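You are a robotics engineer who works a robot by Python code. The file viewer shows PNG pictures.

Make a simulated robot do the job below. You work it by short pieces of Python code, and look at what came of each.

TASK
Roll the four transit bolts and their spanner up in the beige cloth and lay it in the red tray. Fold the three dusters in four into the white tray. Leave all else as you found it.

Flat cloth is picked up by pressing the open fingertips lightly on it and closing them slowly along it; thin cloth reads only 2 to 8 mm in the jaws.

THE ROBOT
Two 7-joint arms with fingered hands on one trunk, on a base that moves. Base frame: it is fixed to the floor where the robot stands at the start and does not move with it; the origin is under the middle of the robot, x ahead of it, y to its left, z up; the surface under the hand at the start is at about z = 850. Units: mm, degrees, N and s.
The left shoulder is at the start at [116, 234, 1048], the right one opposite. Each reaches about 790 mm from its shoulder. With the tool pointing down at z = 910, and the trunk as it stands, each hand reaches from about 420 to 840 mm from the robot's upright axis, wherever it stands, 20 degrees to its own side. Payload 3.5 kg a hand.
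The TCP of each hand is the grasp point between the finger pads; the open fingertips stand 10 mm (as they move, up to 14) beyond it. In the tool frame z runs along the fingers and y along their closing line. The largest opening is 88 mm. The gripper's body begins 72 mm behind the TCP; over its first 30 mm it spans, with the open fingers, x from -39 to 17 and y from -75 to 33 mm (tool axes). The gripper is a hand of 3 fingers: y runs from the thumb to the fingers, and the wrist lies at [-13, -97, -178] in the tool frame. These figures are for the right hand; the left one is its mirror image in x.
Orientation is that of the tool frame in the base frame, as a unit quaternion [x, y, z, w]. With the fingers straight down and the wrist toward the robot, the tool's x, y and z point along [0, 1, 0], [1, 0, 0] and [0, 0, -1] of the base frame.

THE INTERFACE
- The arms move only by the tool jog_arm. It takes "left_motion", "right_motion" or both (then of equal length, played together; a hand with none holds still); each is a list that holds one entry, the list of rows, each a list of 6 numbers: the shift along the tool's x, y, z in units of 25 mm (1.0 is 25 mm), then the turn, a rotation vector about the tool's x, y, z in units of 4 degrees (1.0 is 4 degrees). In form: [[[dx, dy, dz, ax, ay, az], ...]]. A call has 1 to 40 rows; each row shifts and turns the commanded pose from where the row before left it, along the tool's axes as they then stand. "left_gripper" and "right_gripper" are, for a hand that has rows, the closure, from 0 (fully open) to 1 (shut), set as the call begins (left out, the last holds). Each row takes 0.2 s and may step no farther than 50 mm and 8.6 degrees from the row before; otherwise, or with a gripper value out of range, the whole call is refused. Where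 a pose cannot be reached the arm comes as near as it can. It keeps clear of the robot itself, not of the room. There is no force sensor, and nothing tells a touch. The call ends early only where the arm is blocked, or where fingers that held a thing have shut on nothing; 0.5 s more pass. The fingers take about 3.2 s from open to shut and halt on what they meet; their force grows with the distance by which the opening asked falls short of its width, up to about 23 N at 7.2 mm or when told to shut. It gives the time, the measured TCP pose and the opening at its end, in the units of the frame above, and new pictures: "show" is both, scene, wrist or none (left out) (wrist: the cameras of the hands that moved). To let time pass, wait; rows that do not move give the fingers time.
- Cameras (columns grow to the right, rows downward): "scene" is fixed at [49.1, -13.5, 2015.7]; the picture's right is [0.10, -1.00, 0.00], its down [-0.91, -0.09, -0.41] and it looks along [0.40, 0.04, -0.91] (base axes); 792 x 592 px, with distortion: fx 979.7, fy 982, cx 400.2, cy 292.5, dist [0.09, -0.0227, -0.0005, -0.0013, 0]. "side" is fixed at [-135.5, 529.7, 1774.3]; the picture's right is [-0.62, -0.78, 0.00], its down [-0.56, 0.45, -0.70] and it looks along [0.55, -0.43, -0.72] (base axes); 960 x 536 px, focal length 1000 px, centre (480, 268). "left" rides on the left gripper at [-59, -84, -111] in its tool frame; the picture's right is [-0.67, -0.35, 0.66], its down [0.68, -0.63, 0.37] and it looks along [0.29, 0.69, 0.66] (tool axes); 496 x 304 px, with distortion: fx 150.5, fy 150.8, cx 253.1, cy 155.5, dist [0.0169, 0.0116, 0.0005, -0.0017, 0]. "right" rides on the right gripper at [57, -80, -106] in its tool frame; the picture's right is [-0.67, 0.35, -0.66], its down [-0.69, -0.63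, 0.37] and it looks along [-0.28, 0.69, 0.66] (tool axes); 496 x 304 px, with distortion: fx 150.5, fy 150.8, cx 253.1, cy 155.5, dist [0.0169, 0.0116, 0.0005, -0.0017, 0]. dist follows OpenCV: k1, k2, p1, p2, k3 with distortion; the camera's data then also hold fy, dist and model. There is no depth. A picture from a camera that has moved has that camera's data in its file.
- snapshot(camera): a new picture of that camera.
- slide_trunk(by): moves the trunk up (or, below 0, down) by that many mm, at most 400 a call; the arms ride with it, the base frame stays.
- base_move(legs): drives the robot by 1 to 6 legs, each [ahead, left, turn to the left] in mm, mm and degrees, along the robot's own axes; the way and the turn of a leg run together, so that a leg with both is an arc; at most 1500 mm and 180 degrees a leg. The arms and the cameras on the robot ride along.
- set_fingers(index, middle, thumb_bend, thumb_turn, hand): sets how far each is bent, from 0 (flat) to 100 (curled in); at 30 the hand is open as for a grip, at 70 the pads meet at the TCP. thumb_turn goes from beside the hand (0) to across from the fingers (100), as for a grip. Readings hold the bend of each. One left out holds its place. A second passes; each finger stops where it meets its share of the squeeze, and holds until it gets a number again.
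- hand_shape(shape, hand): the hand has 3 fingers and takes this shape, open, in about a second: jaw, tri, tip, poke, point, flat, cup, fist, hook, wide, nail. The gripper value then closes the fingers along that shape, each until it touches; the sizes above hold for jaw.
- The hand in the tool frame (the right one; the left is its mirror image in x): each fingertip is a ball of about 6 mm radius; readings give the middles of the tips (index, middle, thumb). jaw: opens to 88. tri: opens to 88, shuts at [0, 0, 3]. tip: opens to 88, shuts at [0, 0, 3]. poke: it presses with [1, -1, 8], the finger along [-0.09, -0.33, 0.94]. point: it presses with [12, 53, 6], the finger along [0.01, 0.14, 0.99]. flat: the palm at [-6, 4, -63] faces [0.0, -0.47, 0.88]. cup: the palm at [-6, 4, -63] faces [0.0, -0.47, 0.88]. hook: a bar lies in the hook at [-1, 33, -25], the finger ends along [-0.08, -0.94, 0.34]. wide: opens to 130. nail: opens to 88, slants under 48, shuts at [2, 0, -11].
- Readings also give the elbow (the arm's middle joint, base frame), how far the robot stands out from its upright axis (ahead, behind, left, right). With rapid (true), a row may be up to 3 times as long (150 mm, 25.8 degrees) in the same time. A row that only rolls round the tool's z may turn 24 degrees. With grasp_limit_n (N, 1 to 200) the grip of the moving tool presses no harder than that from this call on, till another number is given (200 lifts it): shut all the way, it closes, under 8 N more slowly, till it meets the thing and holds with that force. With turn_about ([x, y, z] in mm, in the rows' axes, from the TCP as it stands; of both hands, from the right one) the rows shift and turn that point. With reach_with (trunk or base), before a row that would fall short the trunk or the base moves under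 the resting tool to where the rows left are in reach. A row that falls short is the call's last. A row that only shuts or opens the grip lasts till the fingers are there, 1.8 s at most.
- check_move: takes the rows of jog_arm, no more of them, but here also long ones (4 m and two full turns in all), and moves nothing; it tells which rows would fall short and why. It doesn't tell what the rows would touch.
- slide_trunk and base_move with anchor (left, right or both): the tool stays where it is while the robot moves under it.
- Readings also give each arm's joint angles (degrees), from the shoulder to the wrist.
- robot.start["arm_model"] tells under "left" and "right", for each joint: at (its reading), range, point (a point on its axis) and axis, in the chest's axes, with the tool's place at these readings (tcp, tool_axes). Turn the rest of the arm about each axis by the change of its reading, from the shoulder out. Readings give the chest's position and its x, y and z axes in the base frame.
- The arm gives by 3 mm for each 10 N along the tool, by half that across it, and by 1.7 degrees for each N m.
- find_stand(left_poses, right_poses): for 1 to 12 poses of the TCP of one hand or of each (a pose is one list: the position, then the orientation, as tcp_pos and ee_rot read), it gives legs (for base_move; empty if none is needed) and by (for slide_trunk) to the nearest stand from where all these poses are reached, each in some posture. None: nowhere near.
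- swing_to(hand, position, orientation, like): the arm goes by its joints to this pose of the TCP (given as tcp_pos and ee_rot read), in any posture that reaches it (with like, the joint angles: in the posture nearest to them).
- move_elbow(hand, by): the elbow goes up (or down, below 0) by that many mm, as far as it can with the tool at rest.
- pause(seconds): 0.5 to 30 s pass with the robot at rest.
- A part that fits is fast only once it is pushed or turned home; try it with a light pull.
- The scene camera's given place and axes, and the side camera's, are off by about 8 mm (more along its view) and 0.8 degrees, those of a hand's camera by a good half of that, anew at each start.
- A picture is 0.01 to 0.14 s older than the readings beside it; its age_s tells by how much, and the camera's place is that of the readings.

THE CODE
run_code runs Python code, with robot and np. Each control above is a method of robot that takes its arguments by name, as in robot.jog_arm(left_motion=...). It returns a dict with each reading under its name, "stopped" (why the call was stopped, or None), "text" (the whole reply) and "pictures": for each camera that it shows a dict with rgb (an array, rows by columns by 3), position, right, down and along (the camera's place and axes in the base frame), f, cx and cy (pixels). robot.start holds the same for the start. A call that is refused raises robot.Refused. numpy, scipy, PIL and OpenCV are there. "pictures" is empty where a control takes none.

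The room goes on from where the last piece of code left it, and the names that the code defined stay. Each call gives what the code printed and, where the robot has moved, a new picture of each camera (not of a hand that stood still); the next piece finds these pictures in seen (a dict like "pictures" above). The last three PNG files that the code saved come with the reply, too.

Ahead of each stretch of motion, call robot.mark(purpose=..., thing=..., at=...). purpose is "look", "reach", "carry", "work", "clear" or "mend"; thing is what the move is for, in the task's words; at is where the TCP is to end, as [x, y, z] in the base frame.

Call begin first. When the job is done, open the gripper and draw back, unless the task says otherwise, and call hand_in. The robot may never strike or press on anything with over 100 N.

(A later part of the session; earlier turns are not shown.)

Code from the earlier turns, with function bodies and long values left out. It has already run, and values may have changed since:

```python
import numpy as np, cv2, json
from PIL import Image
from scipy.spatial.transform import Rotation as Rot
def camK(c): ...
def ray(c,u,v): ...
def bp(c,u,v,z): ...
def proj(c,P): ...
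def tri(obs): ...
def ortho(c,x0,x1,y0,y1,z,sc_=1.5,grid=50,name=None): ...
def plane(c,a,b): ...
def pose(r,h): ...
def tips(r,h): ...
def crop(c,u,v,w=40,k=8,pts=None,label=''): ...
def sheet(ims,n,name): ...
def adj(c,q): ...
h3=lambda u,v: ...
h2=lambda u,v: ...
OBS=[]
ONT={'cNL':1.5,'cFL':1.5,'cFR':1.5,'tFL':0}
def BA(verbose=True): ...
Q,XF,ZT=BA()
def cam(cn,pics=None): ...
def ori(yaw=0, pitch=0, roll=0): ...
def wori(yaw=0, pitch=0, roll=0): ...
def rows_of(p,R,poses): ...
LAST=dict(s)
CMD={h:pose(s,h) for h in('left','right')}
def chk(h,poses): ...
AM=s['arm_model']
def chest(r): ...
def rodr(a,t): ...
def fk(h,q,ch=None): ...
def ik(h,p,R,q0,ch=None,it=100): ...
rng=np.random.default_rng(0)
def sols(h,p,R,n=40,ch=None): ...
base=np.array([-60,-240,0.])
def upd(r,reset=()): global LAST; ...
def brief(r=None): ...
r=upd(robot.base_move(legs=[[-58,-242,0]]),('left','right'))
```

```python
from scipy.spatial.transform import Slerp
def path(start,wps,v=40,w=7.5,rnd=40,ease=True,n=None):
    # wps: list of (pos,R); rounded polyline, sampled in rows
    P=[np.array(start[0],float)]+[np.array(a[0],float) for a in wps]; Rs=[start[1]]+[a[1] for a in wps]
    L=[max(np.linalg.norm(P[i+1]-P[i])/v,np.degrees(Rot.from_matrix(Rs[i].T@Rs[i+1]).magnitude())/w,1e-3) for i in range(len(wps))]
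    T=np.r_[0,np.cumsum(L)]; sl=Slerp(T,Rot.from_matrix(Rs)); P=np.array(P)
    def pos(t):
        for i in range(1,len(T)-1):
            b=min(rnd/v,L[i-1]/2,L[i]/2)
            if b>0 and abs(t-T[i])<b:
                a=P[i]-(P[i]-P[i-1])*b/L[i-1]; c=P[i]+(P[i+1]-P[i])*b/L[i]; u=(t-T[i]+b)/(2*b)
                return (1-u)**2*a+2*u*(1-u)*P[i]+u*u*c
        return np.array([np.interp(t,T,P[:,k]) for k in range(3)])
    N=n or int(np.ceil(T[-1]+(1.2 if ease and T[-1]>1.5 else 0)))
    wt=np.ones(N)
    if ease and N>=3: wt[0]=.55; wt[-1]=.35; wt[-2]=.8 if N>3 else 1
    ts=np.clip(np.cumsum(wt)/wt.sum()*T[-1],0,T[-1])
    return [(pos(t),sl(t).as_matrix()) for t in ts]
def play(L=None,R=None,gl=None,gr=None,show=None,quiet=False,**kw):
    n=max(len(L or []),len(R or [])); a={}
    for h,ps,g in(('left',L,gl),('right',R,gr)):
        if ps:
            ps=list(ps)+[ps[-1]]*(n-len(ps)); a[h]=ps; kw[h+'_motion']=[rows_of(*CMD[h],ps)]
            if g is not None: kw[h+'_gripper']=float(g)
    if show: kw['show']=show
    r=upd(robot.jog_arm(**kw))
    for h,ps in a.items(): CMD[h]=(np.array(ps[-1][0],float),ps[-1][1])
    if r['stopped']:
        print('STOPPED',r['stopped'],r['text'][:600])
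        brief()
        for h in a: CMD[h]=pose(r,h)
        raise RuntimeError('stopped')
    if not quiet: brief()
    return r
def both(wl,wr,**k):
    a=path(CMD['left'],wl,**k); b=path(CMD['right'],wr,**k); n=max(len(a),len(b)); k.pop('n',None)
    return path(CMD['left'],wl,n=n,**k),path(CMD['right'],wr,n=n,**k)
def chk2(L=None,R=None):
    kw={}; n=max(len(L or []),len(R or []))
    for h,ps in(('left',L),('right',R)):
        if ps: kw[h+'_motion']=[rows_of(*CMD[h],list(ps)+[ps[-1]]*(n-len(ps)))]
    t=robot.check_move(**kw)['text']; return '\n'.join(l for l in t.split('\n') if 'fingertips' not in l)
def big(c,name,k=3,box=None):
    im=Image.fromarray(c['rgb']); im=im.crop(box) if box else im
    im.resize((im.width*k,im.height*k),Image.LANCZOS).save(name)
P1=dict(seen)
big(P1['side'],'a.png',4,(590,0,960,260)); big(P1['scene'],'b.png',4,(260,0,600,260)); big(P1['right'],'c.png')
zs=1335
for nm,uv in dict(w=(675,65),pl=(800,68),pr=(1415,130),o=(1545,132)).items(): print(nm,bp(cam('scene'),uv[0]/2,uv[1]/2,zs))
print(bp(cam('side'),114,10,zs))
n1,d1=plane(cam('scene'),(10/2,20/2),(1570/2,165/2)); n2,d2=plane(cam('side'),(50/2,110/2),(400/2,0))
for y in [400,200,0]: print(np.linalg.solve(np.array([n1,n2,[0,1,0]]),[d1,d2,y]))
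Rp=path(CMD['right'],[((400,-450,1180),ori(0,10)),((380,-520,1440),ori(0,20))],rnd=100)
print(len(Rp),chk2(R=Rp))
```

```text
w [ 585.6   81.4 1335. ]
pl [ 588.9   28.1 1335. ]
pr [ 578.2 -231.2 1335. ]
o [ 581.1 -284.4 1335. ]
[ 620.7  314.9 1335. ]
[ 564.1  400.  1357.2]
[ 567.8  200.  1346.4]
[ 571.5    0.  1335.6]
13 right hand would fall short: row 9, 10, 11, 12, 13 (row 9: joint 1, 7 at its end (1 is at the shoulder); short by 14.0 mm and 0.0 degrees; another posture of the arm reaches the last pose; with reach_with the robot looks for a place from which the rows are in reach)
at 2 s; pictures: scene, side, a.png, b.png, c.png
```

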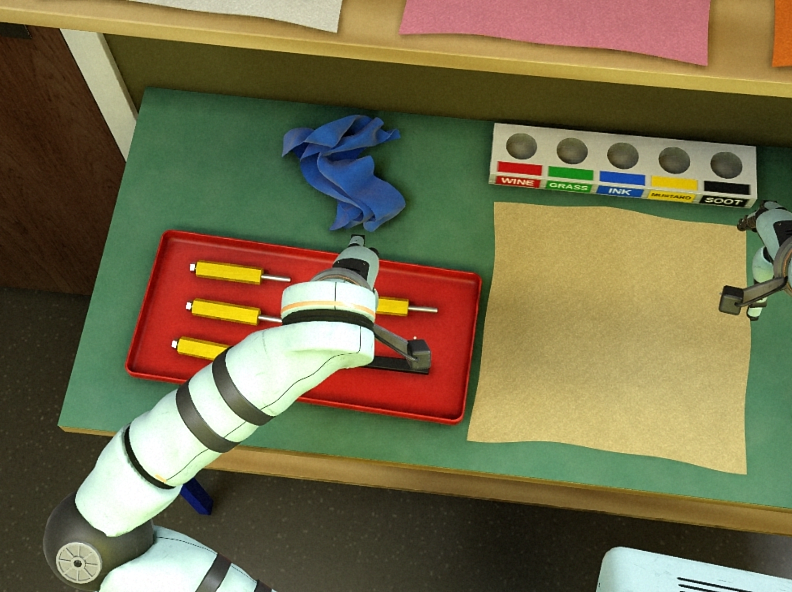

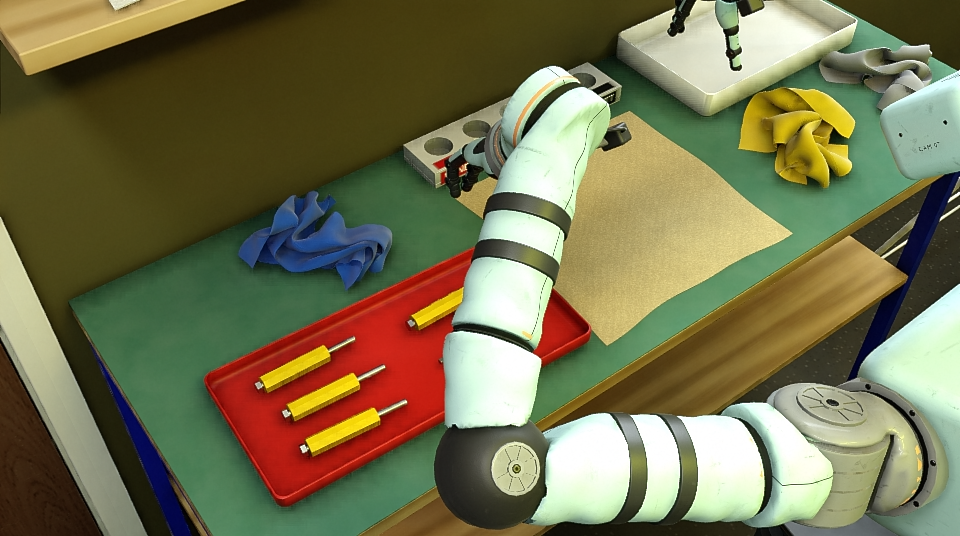

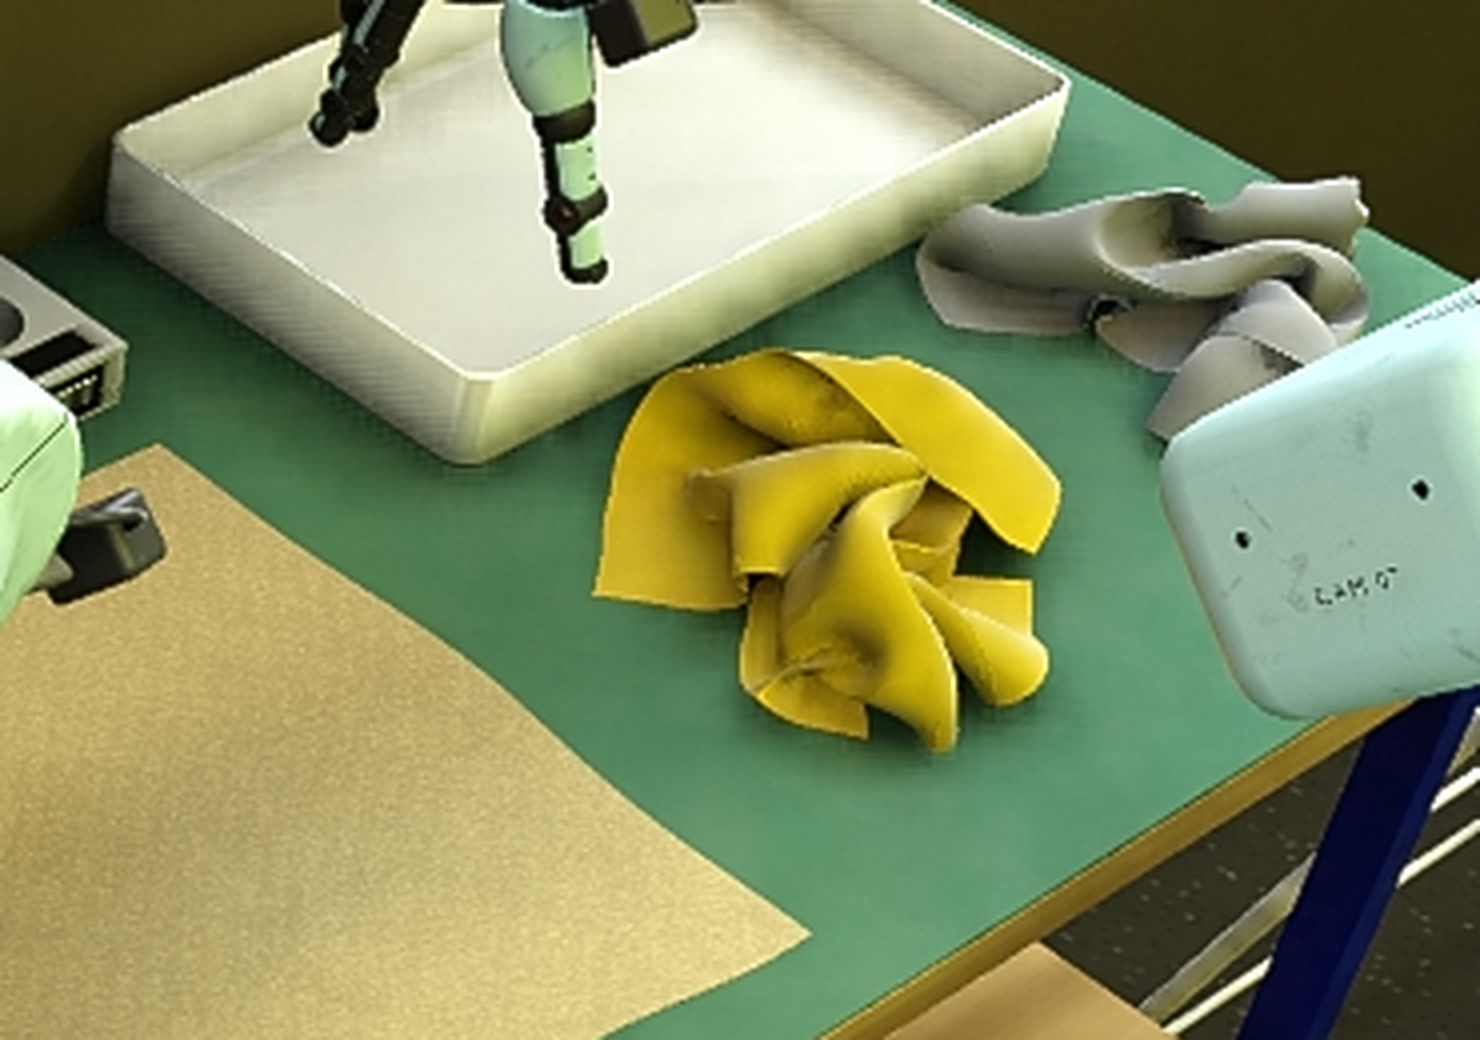

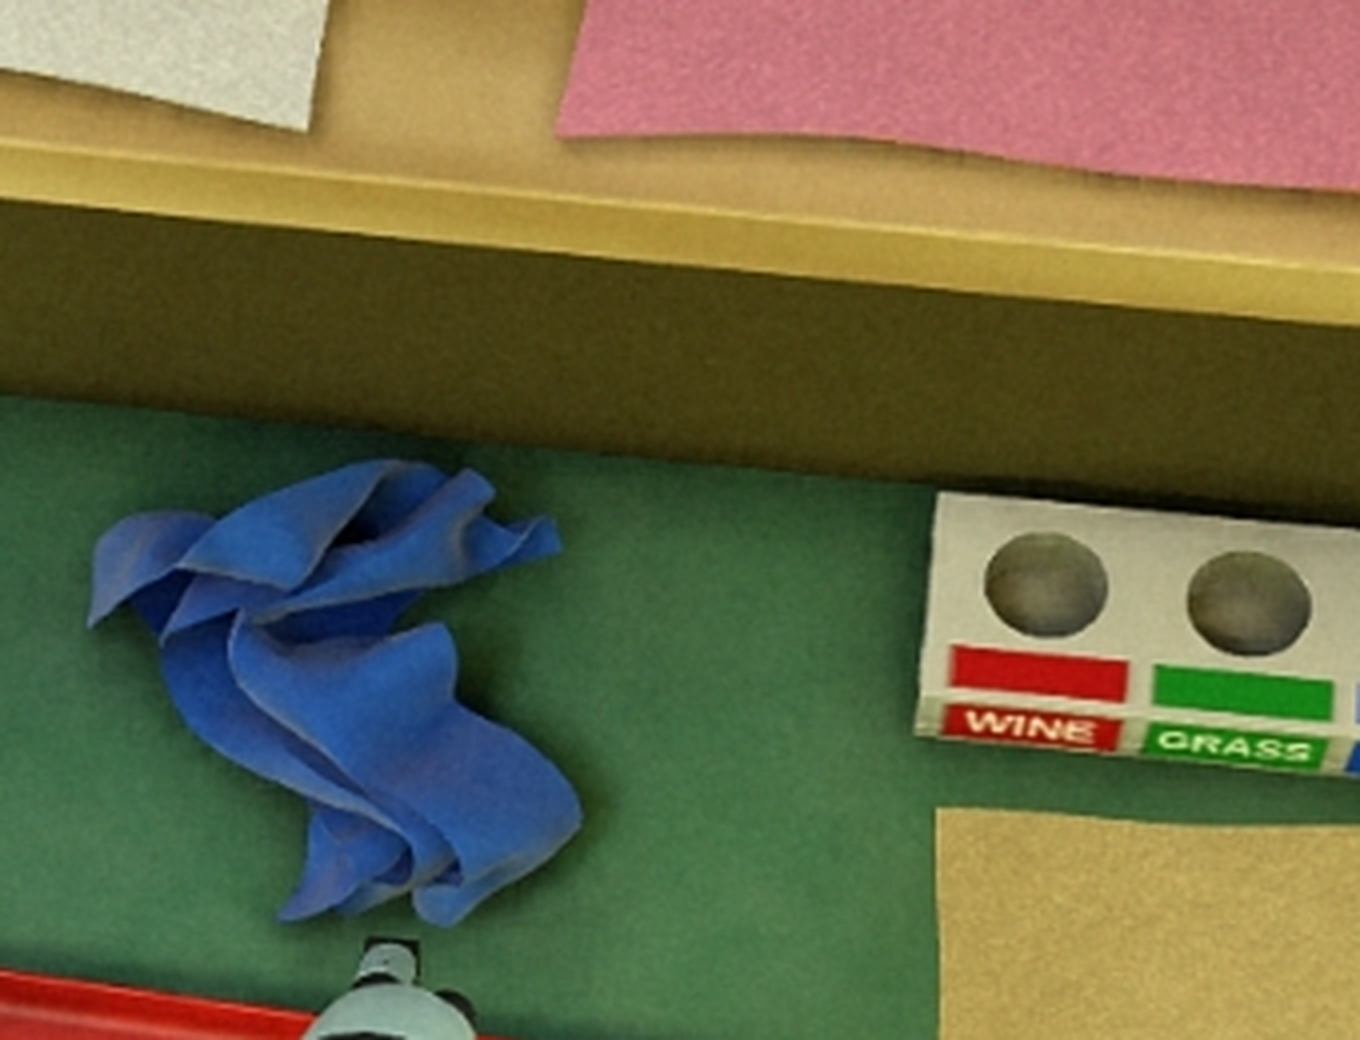

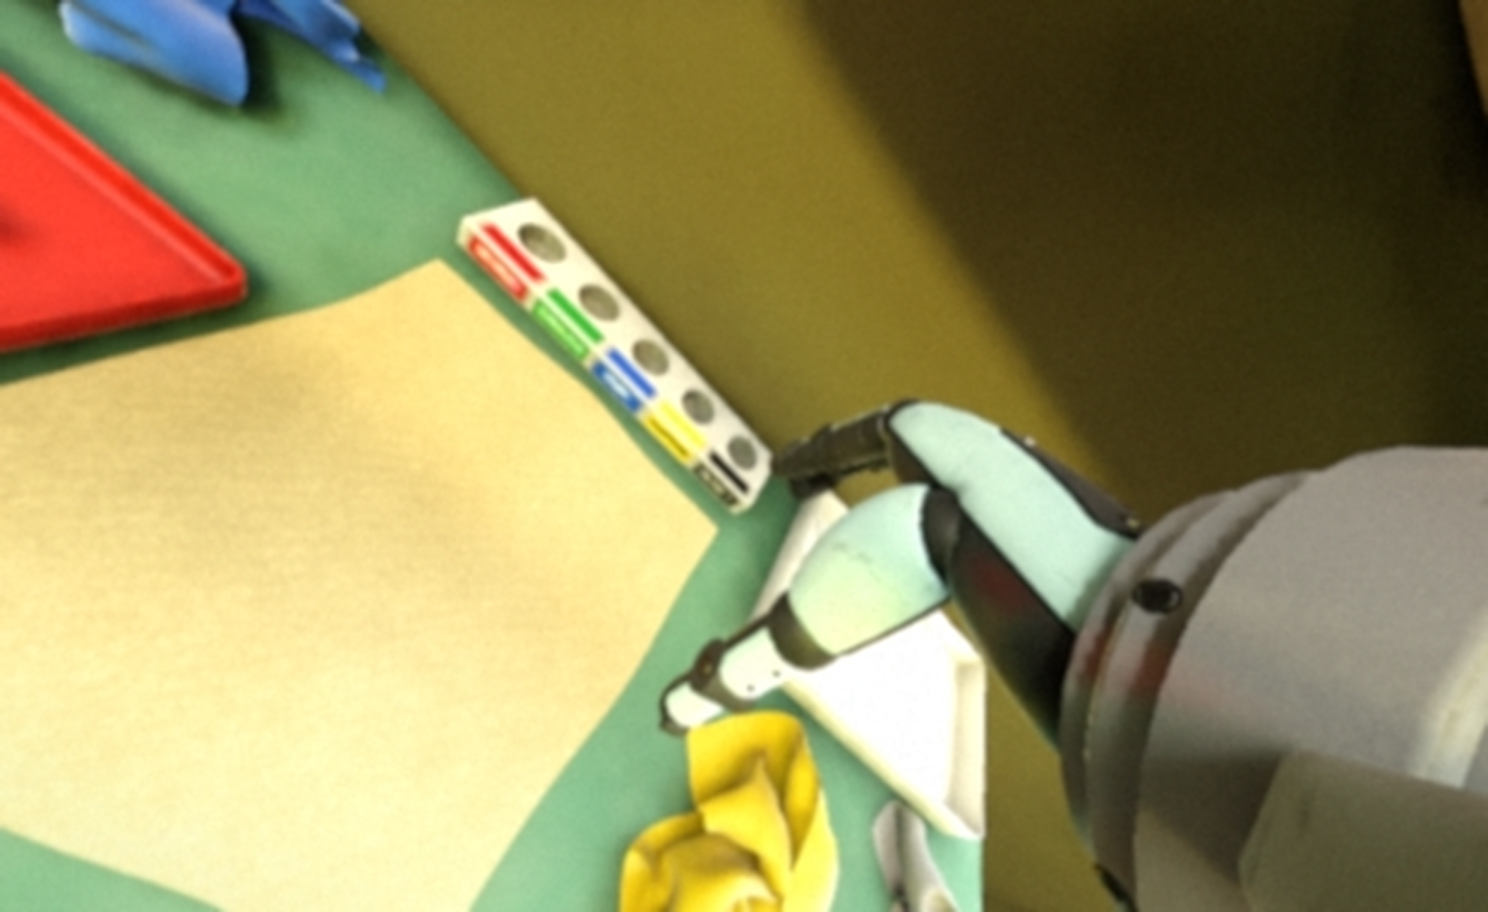

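```python
def handpts(h,P,R):
    sx=1 if h=='right' else -1
    T=np.array([[0,56,8],[0,-56,8],[0,62,-50],[57*sx+15*sx,-80,-106],[-13*sx,-97,-178],[0,40,-100]])
    return P+T@R.T
def swingsim(h,q1,q0=None,n=11):
    q0=np.array(LAST[h+'_joint angles'] if q0 is None else q0)
    for t in np.linspace(0,1,n):
        P,R,pts,_=fk(h,q0+(np.array(q1)-q0)*t); H=handpts(h,P,R)
        print(round(t,1),P.round(0),'z',R[:,2].round(1),'xmax',H[:,0].max().round(0),'zr',H[:,2].min().round(0),H[:,2].max().round(0),'wrist',pts[5].round(0),'el',pts[3].round(0))
for p,R in [((370,-520,1420),ori(0,20)),((380,-520,1450),ori(10,30))]:
    S=sols('right',p,R,40); S=S[np.argsort(S[:,7])]
    print(S[S[:,5]<0][::2].round(0)); print(S[S[:,5]>0][::3].round(0))
```

```text
[[ 152.   68.  -46.   68.  148. -164.  102. 1283.]
 [ 156.   70.  -53.   68.  143. -154.   93. 1286.]
 [ 158.   72.  -59.   68.  142. -148.   89. 1289.]
 [ 163.   73.  -68.   68.  141. -141.   83. 1293.]
 [ 170.   74.  -80.   69.  141. -132.   78. 1299.]
 [ 160.   12.   63.   68.    1. -164.   32. 1309.]
 [ 161.   12.   64.   68.   -5. -160.   28. 1311.]
 [ 162.   11.   66.   68.   -9. -157.   25. 1312.]]
[[ 157.   71.  -56.   68. -162.  150.  146. 1288.]
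 [ 161.   12.   63.   68.   33.  162.   65. 1310.]]
[[ 144.   61.  -20.   66.  130. -161.   87. 1272.]
 [ 150.   69.  -38.   66.  127. -140.   73. 1277.]
 [ 156.   73.  -53.   66.  129. -129.   67. 1282.]
 [ 160.   75.  -61.   67.  130. -124.   64. 1285.]
 [ 170.   77.  -79.   67.  134. -114.   59. 1293.]
 [ 160.   17.   61.   67.   18. -164.   33. 1314.]]
[[ 144.   61.  -19.   66.  163.  163.  121. 1272.]
 [ 159.   74.  -59.   67. -138.  125.  157. 1284.]
 [ 170.   77.  -79.   67. -122.  114.  163. 1293.]]
at 2 s; pictures: none, as the robot has not moved
```

```python
pL,RL=np.array([350,-520,1430.]),ori(10,30)
q1,e=ik('right',pL,RL,[152,72,-45,70,128,-134,70]); print(q1,e); swingsim('right',q1)
pL2,RL2=np.array([380,-540,1100.]),ori(10,10)
q2,e=ik('right',pL2,RL2,[110,72,-55,110,110,-114,90]); print(q2,e); swingsim('right',q2)
for yaw in(-10,-30):
  for pit in (20,35):
    Rp=path(CMD['right'],[((390,-440,1180),ori(yaw,10)),((380,-470,1440),ori(yaw,pit))],rnd=100)
    print(yaw,pit,len(Rp),chk2(R=Rp))
```

```text
[ 152.5   77.4  -46.9   76.8  135.3 -135.9   77.4] 0.00010686856209128658
0.0 [ 510. -343. 1094.] z [ 0. -0. -1.] xmax 572.0 zr 1086.0 1272.0 wrist [ 413. -356. 1272.] el [ 281. -604. 1214.]
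0.1 [ 482. -260. 1158.] z [-0.1  0.5 -0.8] xmax 548.0 zr 1146.0 1309.0 wrist [ 402. -368. 1309.] el [ 271. -609. 1223.]
0.2 [ 443. -203. 1270.] z [-0.2  0.9 -0.3] xmax 513.0 zr 1253.0 1392.0 wrist [ 387. -383. 1345.] el [ 261. -615. 1231.]
0.3 [ 411. -203. 1409.] z [-0.3  0.9  0.3] xmax 475.0 zr 1360.0 1468.0 wrist [ 369. -400. 1379.] el [ 250. -620. 1238.]
0.4 [ 402. -264. 1531.] z [-0.1  0.5  0.9] xmax 443.0 zr 1411.0 1559.0 wrist [ 349. -418. 1411.] el [ 240. -626. 1245.]
0.5 [ 418. -356. 1601.] z [ 0.3 -0.   1. ] xmax 439.0 zr 1440.0 1613.0 wrist [ 325. -439. 1440.] el [ 229. -632. 1251.]
0.6 [ 444. -441. 1607.] z [ 0.6 -0.4  0.6] xmax 461.0 zr 1462.0 1632.0 wrist [ 300. -461. 1466.] el [ 217. -638. 1255.]
0.7 [ 459. -493. 1568.] z [ 0.9 -0.5  0.1] xmax 481.0 zr 1449.0 1608.0 wrist [ 272. -484. 1489.] el [ 206. -644. 1260.]
0.8 [ 446. -511. 1511.] z [ 0.9 -0.3 -0.4] xmax 479.0 zr 1454.0 1581.0 wrist [ 243. -509. 1508.] el [ 195. -650. 1263.]
0.9 [ 405. -513. 1462.] z [ 0.7 -0.1 -0.7] xmax 450.0 zr 1418.0 1560.0 wrist [ 213. -535. 1524.] el [ 183. -656. 1265.]
1.0 [ 350. -520. 1430.] z [ 0.5  0.1 -0.9] xmax 402.0 zr 1395.0 1537.0 wrist [ 182. -563. 1536.] el [ 171. -662. 1266.]
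[ 92.4 116.7 -39.  128.6 125.6 -80.2  61. ] 9.984798190550062e-06
0.0 [ 510. -343. 1094.] z [ 0. -0. -1.] xmax 572.0 zr 1086.0 1272.0 wrist [ 413. -356. 1272.] el [ 281. -604. 1214.]
0.1 [ 472. -296. 1102.] z [-0.2  0.5 -0.9] xmax 542.0 zr 1083.0 1271.0 wrist [ 410. -391. 1271.] el [ 271. -632. 1200.]
0.2 [ 438. -263. 1151.] z [-0.3  0.8 -0.4] xmax 507.0 zr 1120.0 1292.0 wrist [ 403. -425. 1269.] el [ 257. -658. 1187.]
0.3 [ 423. -261. 1225.] z [-0.2  1.   0.1] xmax 474.0 zr 1174.0 1320.0 wrist [ 393. -457. 1267.] el [ 240. -682. 1175.]
0.4 [ 434. -294. 1296.] z [0.1 0.8 0.6] xmax 470.0 zr 1207.0 1344.0 wrist [ 380. -487. 1265.] el [ 219. -703. 1165.]
0.5 [ 464. -353. 1336.] z [0.5 0.5 0.7] xmax 473.0 zr 1240.0 1373.0 wrist [ 363. -513. 1263.] el [ 196. -721. 1158.]
0.6 [ 495. -420. 1333.] z [0.8 0.1 0.5] xmax 505.0 zr 1227.0 1345.0 wrist [ 344. -535. 1262.] el [ 170. -736. 1153.]
0.7 [ 510. -478. 1290.] z [ 1.  -0.1  0.1] xmax 523.0 zr 1190.0 1307.0 wrist [ 324. -553. 1260.] el [ 142. -747. 1151.]
0.8 [ 495. -516. 1224.] z [ 0.9 -0.2 -0.4] xmax 525.0 zr 1175.0 1288.0 wrist [ 302. -565. 1260.] el [ 114. -754. 1151.]
0.9 [ 450. -535. 1155.] z [ 0.6 -0.1 -0.8] xmax 497.0 zr 1123.0 1259.0 wrist [ 280. -572. 1259.] el [  85. -756. 1155.]
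1.0 [ 380. -540. 1100.] z [ 0.2  0.  -1. ] xmax 436.0 zr 1082.0 1258.0 wrist [ 258. -575. 1258.] el [  56. -755. 1161.]
-10 20 13 right hand would fall short: row 10, 11, 12, 13 (row 10: joint 1, 7 at its end (1 is at the shoulder); short by 16.0 mm and 0.0 degrees; another posture of the arm reaches the last pose; with reach_with the robot looks for a place from which the rows are in reach)
-10 35 13 right hand would fall short: row 12, 13 (row 12: joint 1, 7 at its end (1 is at the shoulder); short by 30.0 mm and 3.0 degrees; another posture of the arm reaches the last pose; with reach_with the robot looks for a place from which the rows are in reach)
-30 20 13 right hand would fall short: row 10, 11, 12, 13 (row 10: joint 1, 7 at its end (1 is at the shoulder); short by 30.0 mm and 1.0 degrees; the last pose is in reach with the trunk moved by 50.0 mm; with reach_with the robot looks for a place from which the rows are in reach)
-30 35 13 right hand would fall short: row 10, 11, 12, 13 (row 10: joint 1, 5, 7 at its end (1 is at the shoulder); short by 9.0 mm and 1.0 degrees; another posture of the arm reaches the last pose; with reach_with the robot looks for a place from which the rows are in reach)
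at 2 s; pictures: scene, side
```

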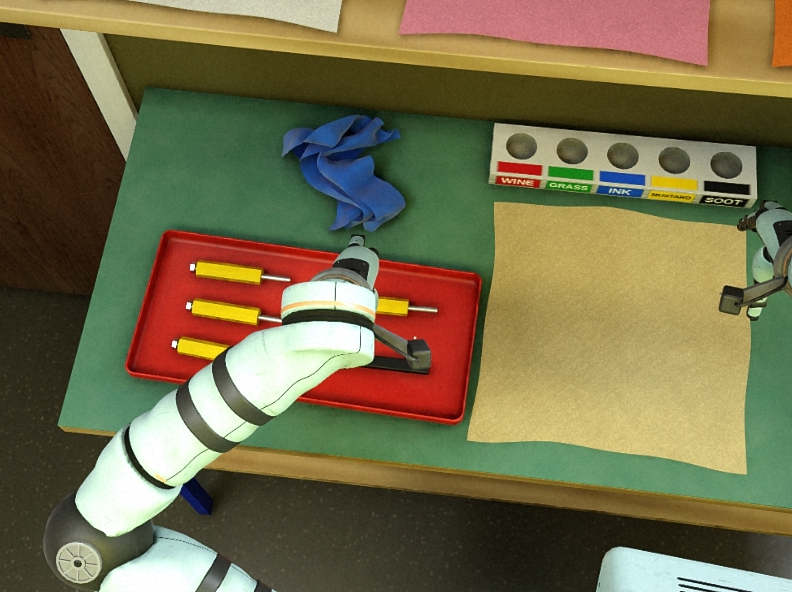

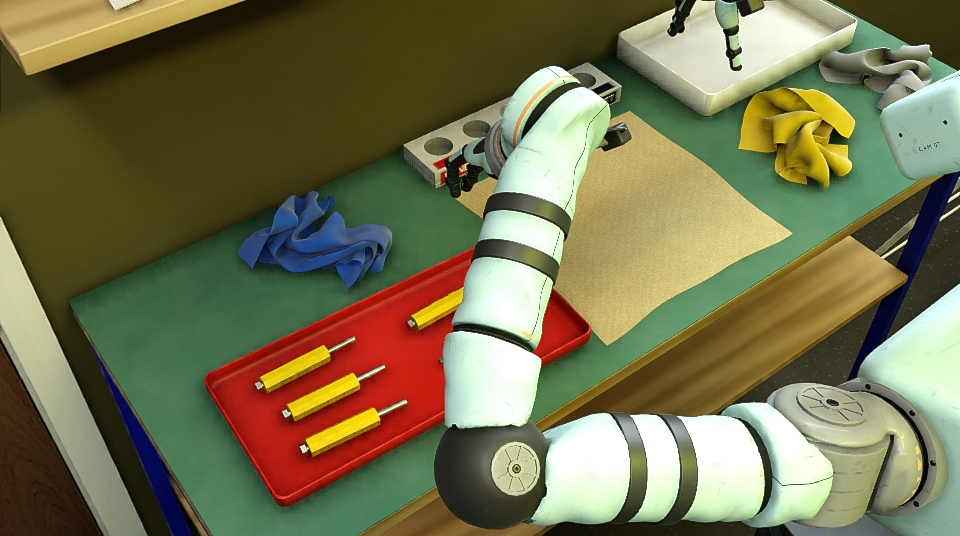

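```python
def swingeval(h,q1):
    q0=np.array(LAST[h+'_joint angles']); A=fk(h,q0)[0]; B=fk(h,q1)[0]; dev=0; xm=0; zmin=1e9
    for t in np.linspace(0,1,21):
        P,R,pts,_=fk(h,q0+(q1-q0)*t); u=np.clip((P-A)@(B-A)/((B-A)@(B-A)),0,1); dev=max(dev,np.linalg.norm(P-A-u*(B-A)))
        H=handpts(h,P,R); m=H[:,2]>1265
        if m.any(): xm=max(xm,H[m,0].max())
        zmin=min(zmin,P[2])
    return round(dev),round(xm),round(zmin)
for p in [(420,-520,980),(440,-520,1050),(400,-560,1000),(440,-500,1150)]:
  for yaw in (0,20):
    q,e=ik('right',np.array(p,float),ori(yaw,10),[90,80,-50,125,90,-100,90]); print(p,yaw,q.round(0),round(e,3),swingeval('right',q))
```

```text
(420, -520, 980) 0 [ 77. 105. -43. 138.  92. -78.  89.] 0.0 (152, 485, 980)
(420, -520, 980) 20 [ 68. 113. -40. 133. 101. -52.  50.] 0.0 (126, 413, 980)
(440, -520, 1050) 0 [ 89. 100. -41. 128. 107. -91.  85.] 0.0 (209, 541, 1050)
(440, -520, 1050) 20 [ 79. 105. -36. 123. 115. -70.  49.] 0.0 (197, 555, 1050)
(400, -560, 1000) 0 [ 75. 120. -43. 138.  98. -63.  75.] 0.0 (137, 484, 1000)
(400, -560, 1000) 20 [ 71. 125. -46. 132. 116. -43.  31.] 0.0 (143, 413, 1000)
(440, -500, 1150) 0 [ 109.   89.  -44.  115.  123. -114.   91.] 0.0 (293, 574, 1094)
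(440, -500, 1150) 20 [100.  93. -37. 111. 128. -98.  60.] 0.0 (284, 581, 1094)
at 2 s; pictures: none, as the robot has not moved
```

```python
def quat(R): return [float(a) for a in Rot.from_matrix(R).as_quat()]
ortho(cam('scene',P1),330,730,-470,-40,849,sc_=2.5,name='a.png')
robot.mark(purpose='clear',thing='right hand to the side of the beige cloth',at=[420,-520,980])
r=upd(robot.swing_to(hand='right',position=[420,-520,980],orientation=quat(ori(0,10)),like=[77,105,-43,138,92,-78,89]),('right','left')); brief()
robot.mark(purpose='reach',thing='transit bolt',at=[536,50,862])
r=play(L=path(CMD['left'],[((534,50,925),ori(-0.5))]),gl=0.45)
print(r['left_fingertips'],r['left_bend'])
```

```text
t 6.8 stopped None base [-56.8, -239.8, -0.2] chest [-1.8, -240.5, 1044.0]
  left [ 440.1   53.  1092. ] err [0. 0. 0.] 0.0 w 87.6 q [94, 92, -36, 114, 127, -114, 86] el [179.0, 258.0, 1131.0]
  right [ 420.1 -520.3  980.4] err [0. 0. 0.] 0.0 w 87.9 q [76, 106, -42, 139, 93, -78, 89] el [113.0, -759.0, 1134.0]
t 9.2 stopped None base [-56.8, -239.8, -0.2] chest [-1.5, -240.5, 1043.9]
  left [532.9  49.2 926.6] err [-1.1 -0.8  1.6] 0.2 w 47.8 q [72, 78, -39, 109, 94, -91, 74] el [222.1, 248.0, 1044.0]
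  right [ 420.1 -520.2  980.4] err [0.  0.1 0. ] 0.0 w 87.9 q [76, 106, -42, 139, 93, -78, 89] el [113.0, -759.0, 1134.0]
[[-3.9, 30.9, 3.4], [9.7, 30.0, 3.0], [-0.6, -31.5, 3.1]] [48.0, 48.0, 49.0, 100.0]
at 9 s; pictures: scene, right, left, side, a.png
```

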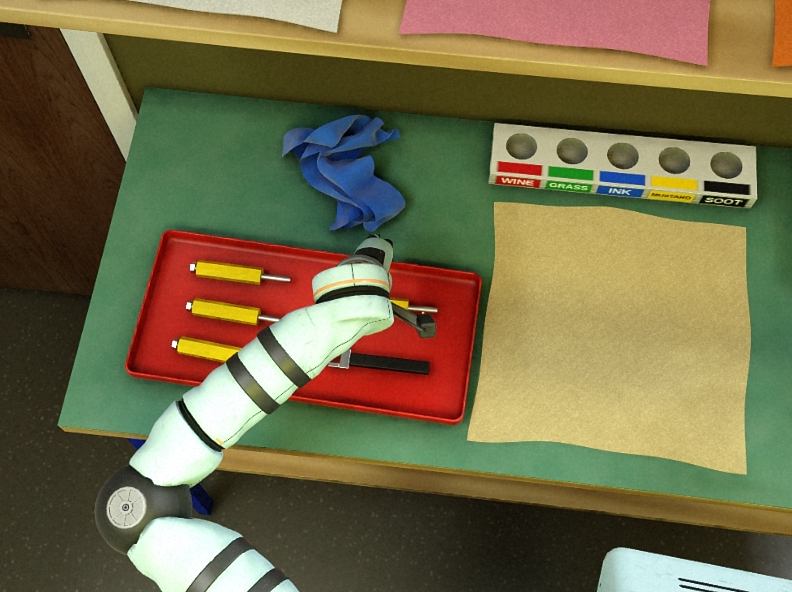

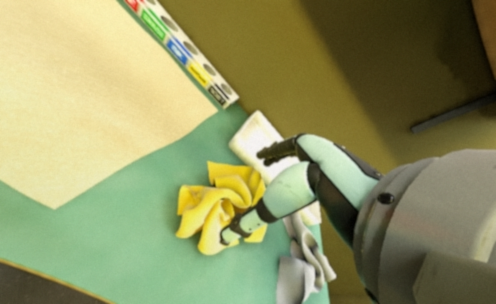

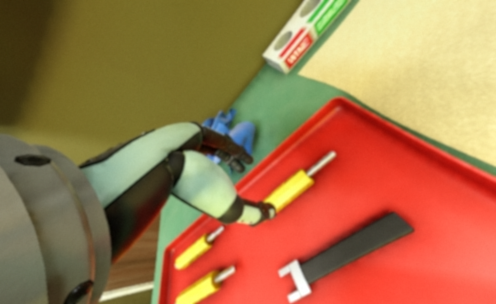

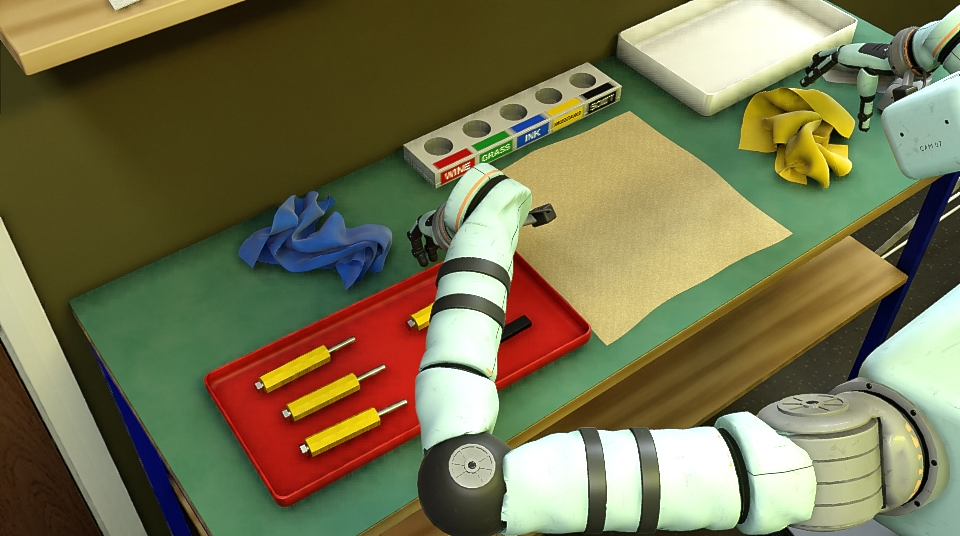

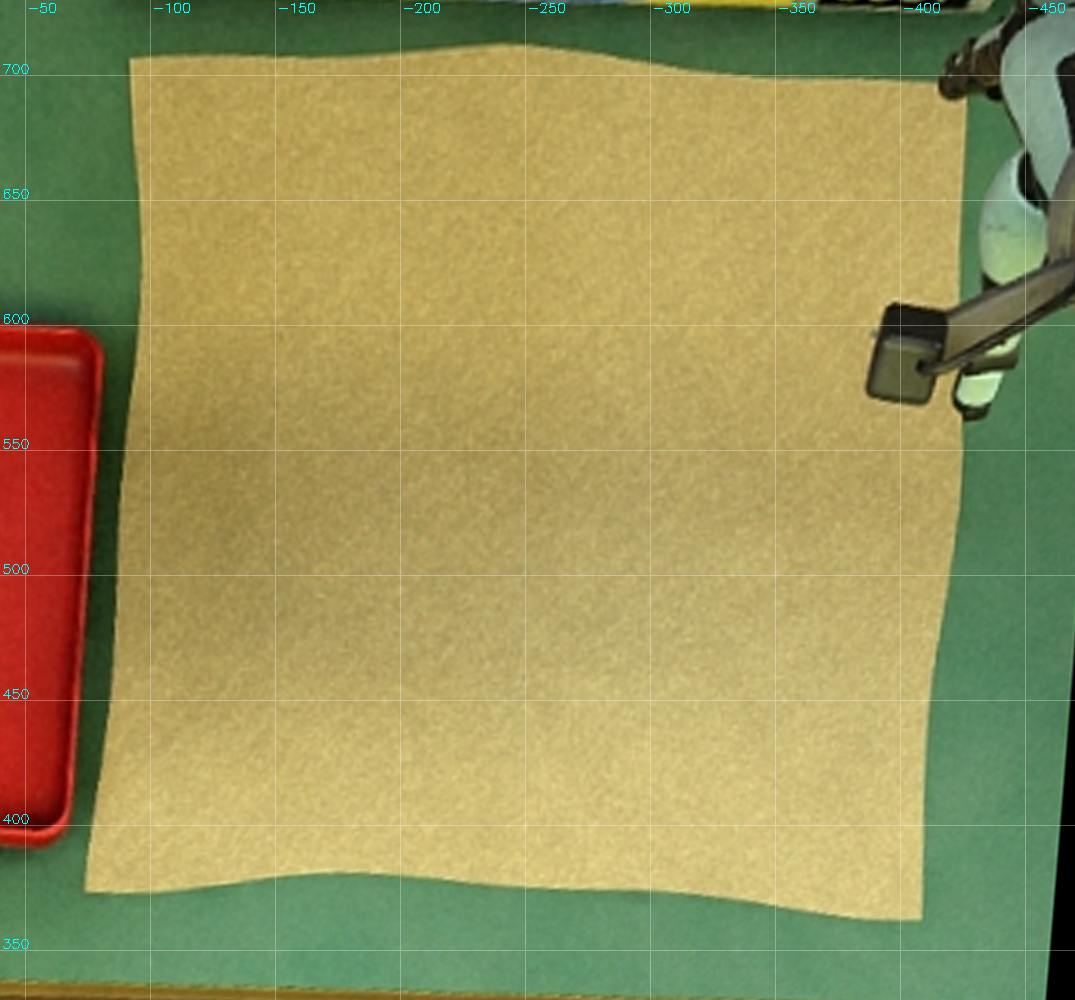

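```python
P2=dict(seen); S2=LAST
def feats(c,cn,keys,name,w=30,k=8):
    ims=[]
    for kk in keys:
        uv=proj(adj(c,Q[cn]),XF[kk])[0]
        if 0<uv[0]<c['rgb'].shape[1] and 0<uv[1]<c['rgb'].shape[0]: ims.append(crop(c,*uv,w=w,k=k,pts=uv,label=name+kk)); print(name,kk,uv)
    return ims
XF['cNR']=bp(cam('scene',P1),746.2,473.3,848)
ims=feats(P2['left'],'left',['b4t','b1t','b2t','spf','spn','cFL'],'2L')+feats(P2['right'],'right',['cFR','cNR'],'2R')+feats(P1['left'],'left',['b4t','b4h','b3t','spf','spn','cFL','cNL'],'1L')+feats(P1['right'],'right',['cFL','cFR'],'1R')+feats(P2['scene'],'scene',['cNR','cFR','cFL','cNL'],'sc')+feats(P2['side'],'side',['cNR','cFR','cNL'],'sd')
sheet(ims,6,'a.png')
```

```text
2L b4t [334.3 151.7]
2L b1t [223.1 226.3]
2L b2t [235.3 266.5]
2L spf [392.  208.1]
2L spn [412.3 226.4]
2L cFL [298.8  73.6]
2R cFR [218.7 111.5]
2R cNR [ 53.2 210.5]
1L b4t [327.8 152.9]
1L b4h [285.4 187.2]
1L b3t [283.7 239.2]
1L spf [350.5 177. ]
1L spn [356.7 183. ]
1L cFL [307.8 104. ]
1L cNL [438.4 203.6]
1R cFL [146.4  86.4]
1R cFR [239.8 176.6]
sc cNR [746.2 473.3]
sc cFR [745.4 227.1]
sc cFL [494.2 202.1]
sc cNL [466.7 439.5]
sd cNR [793.1 231.8]
sd cFR [629.5 110. ]
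sd cNL [606.9 344.9]
at 9 s; pictures: a.png
```

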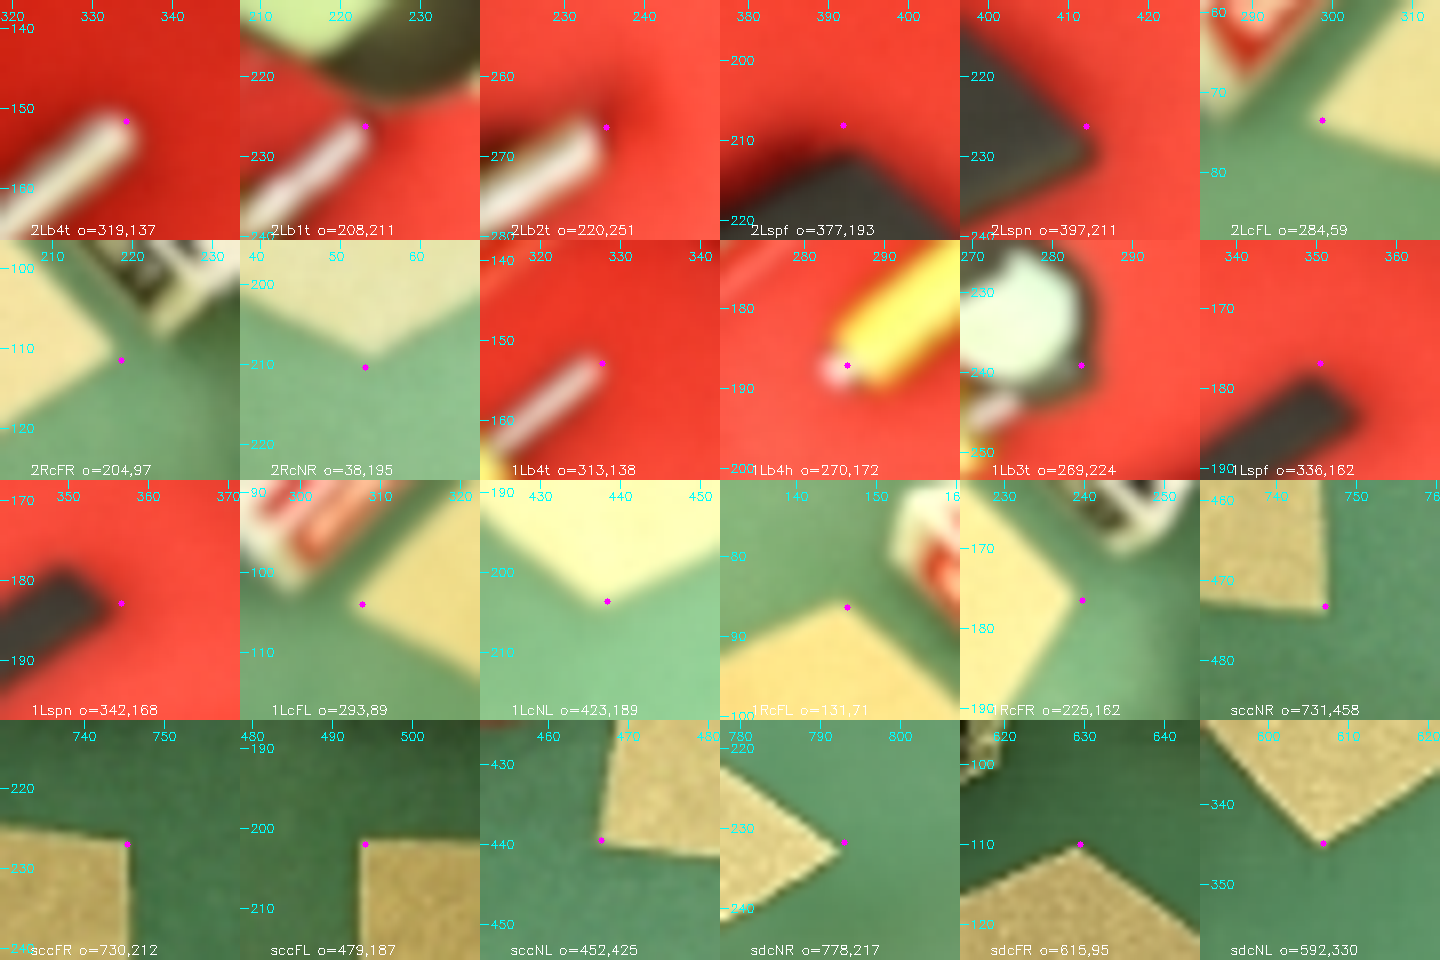

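```python
def addobs(cn,c,d,sg=.8):
    for k,uv in d.items(): OBS.append((cn,c,k,uv,sg))
addobs('left',P2['left'],dict(b4t=(334.2,152.8),b1t=(222.3,227.5),b2t=(234,268.3),spf=(393.5,211),spn=(414.2,229.5),cFL=(296.7,73.8)))
addobs('right',P2['right'],dict(cFR=(218.5,110.3),cNR=(53.2,209.3)))
addobs('left',P1['left'],dict(b4t=(327,153.3),b4h=(284,187.7),spf=(349.7,178.2),spn=(356,184),cFL=(305.8,104.3),cNL=(437.3,205)))
addobs('right',P1['right'],dict(cFL=(146,85),cFR=(239.3,175.8)))
addobs('scene',P2['scene'],dict(cNR=(746.6,474.2),cFR=(745.6,226.6),cFL=(493.5,201.3),cNL=(466.2,440.3)),.5)
addobs('side',P2['side'],dict(cNR=(793,232.8),cFR=(629.3,110.3),cNL=(606.9,345.3)),.5)
ONT['cNR']=1.5
Q,XF,ZT=BA()
```

```text
scene [1.62, -4.81, 1.8, 0.39, -0.45, -0.47]
side [0.67, 1.7, -6.2, -0.29, -0.16, 0.11]
left [2.68, 0.07, 2.68, 0.14, -0.5, -0.05]
right [-1.42, -4.93, -14.6, 0.06, 0.16, -0.38]
table 848.9389289753894 rms 0.5430604401023031
b1h [565.1 292.9 869.9]
b1t [559.8 166.2 865.5]
b2h [511.7 288.2 870.2]
b2t [502.7 162.  864.2]
b3h [460.1 297.1 868.9]
b3t [445.6 170.9 863.8]
b4h [534.6 101.3 869.8]
b4t [534.  -25.8 864.5]
cFL [703.9 -90.6 850.9]
cFR [ 694.  -424.2  850.3]
cNL [372.8 -72.8 850.5]
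cNR [ 361.8 -406.8  849.9]
spf [465.9 -20.6 860.4]
spn [451.3 -20.  859.9]
tFL [844.1 408.7 849.1]
[]
at 9 s; pictures: none, as the robot has not moved
```

```python
robot.mark(purpose='reach',thing='two transit bolts',at=[536,241,866])
r=play(L=path(CMD['left'],[((536,225,922),ori(-3.2)),((536,241,893),ori(-3.2))],v=30),gl=0.0,show='wrist')
def mark_im(c,pts,name,k=3,box=None,col=(255,0,255)):
    im=Image.fromarray(c['rgb']); box=box or (0,0,im.width,im.height); im=im.crop(box)
    im=np.array(im.resize((im.width*k,im.height*k),Image.LANCZOS))
    if pts is not None and len(pts):
        for q in proj(c,pts): cv2.circle(im,(int((q[0]-box[0]+.5)*k),int((q[1]-box[1]+.5)*k)),3,col,-1)
    if name: Image.fromarray(im).save(name)
    return im
T=tips(r,'left'); T2=T.copy(); T2[:,2]=863
mark_im(cam('left',r['pictures']),np.vstack([T,T2]+[XF[k] for k in('b1t','b2t','b3t','b1h','b2h','b3h')]),'a.png',4,(150,80,420,304)); print(T)
```

```text
t 11.5 stopped None base [-56.8, -239.8, -0.2] chest [-1.7, -240.0, 1044.0]
  left [535.3 241.1 894.4] err [-0.7  0.1  1.4] 0.3 w 85.5 q [51, 91, -29, 86, 106, -68, 27] el [151.0, 283.0, 1053.0]
  right [ 420.1 -519.5  980.2] err [ 0.   0.8 -0.2] 0.1 w 87.9 q [76, 106, -42, 139, 93, -78, 89] el [113.0, -759.0, 1134.0]
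[[583.3 232.4 891.6]
 [584.6 246.5 890.2]
 [485.1 243.2 893.6]]
at 12 s; pictures: scene, left, side, a.png
```

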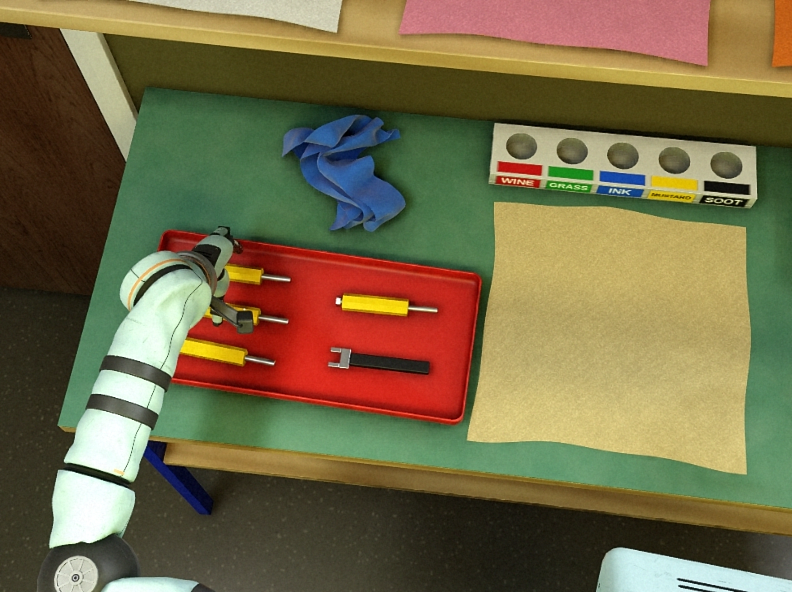

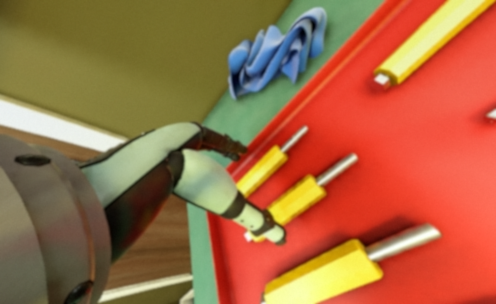

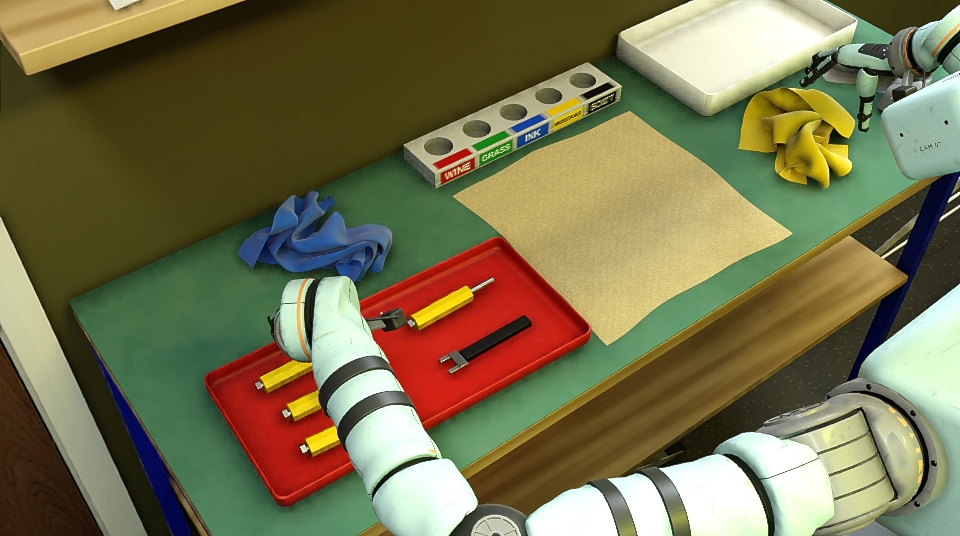

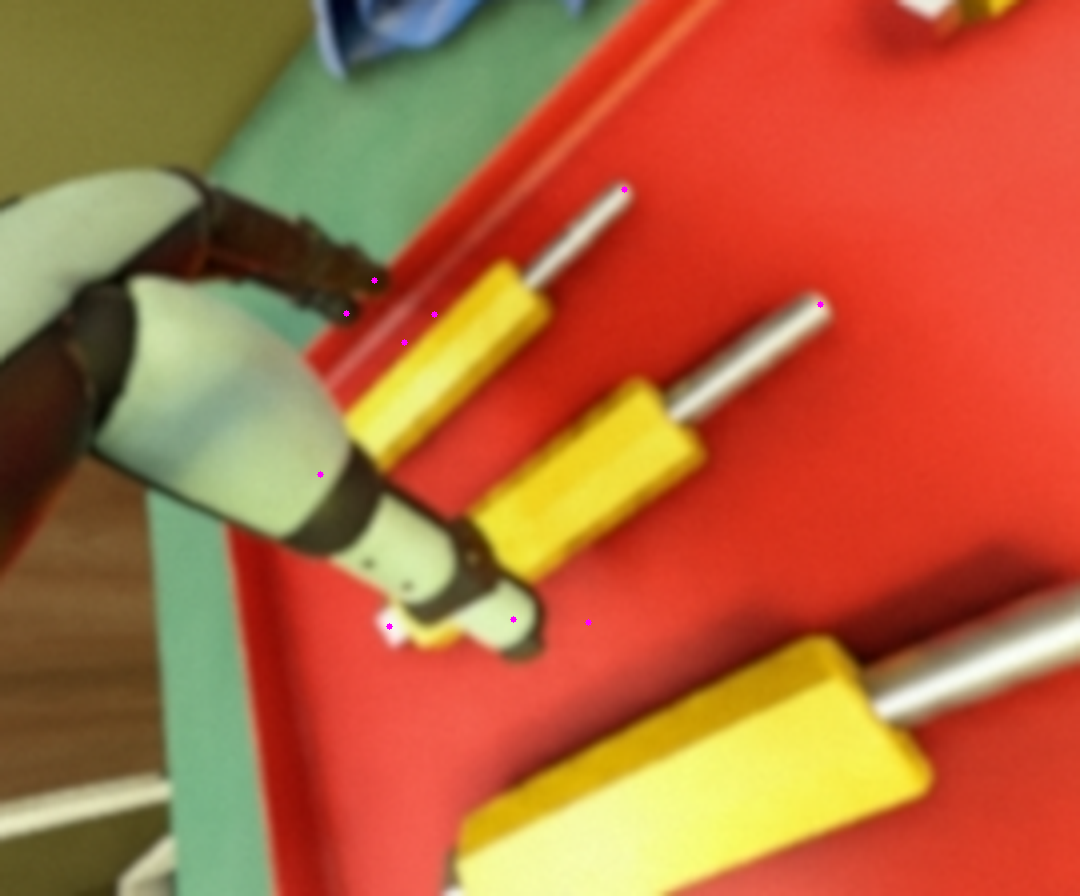

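```python
r=play(L=path(CMD['left'],[((537,241,865),ori(-3.2))],v=15),quiet=True)
r=play(L=[CMD['left']],gl=1.0,grasp_limit_n=15,show='wrist')
print(tips(r,'left'),r['left_bend']); big(r['pictures']['left'],'a.png',4,(150,80,420,304))
```

```text
t 17.8 stopped None base [-56.8, -239.8, -0.2] chest [-1.7, -240.0, 1043.9]
  left [536.2 241.3 866.4] err [-0.8  0.3  1.4] 0.3 w 35.4 q [48, 89, -29, 86, 103, -64, 26] el [151.0, 283.0, 1042.0]
  right [ 420.1 -519.6  980.1] err [ 0.   0.7 -0.3] 0.0 w 87.9 q [76, 106, -42, 139, 93, -78, 89] el [113.0, -759.0, 1134.0]
[[563.7 234.9 862. ]
 [561.8 248.7 862.2]
 [513.9 242.4 864.5]] [49.0, 52.0, 54.0, 100.0]
at 18 s; pictures: scene, left, side, a.png
```

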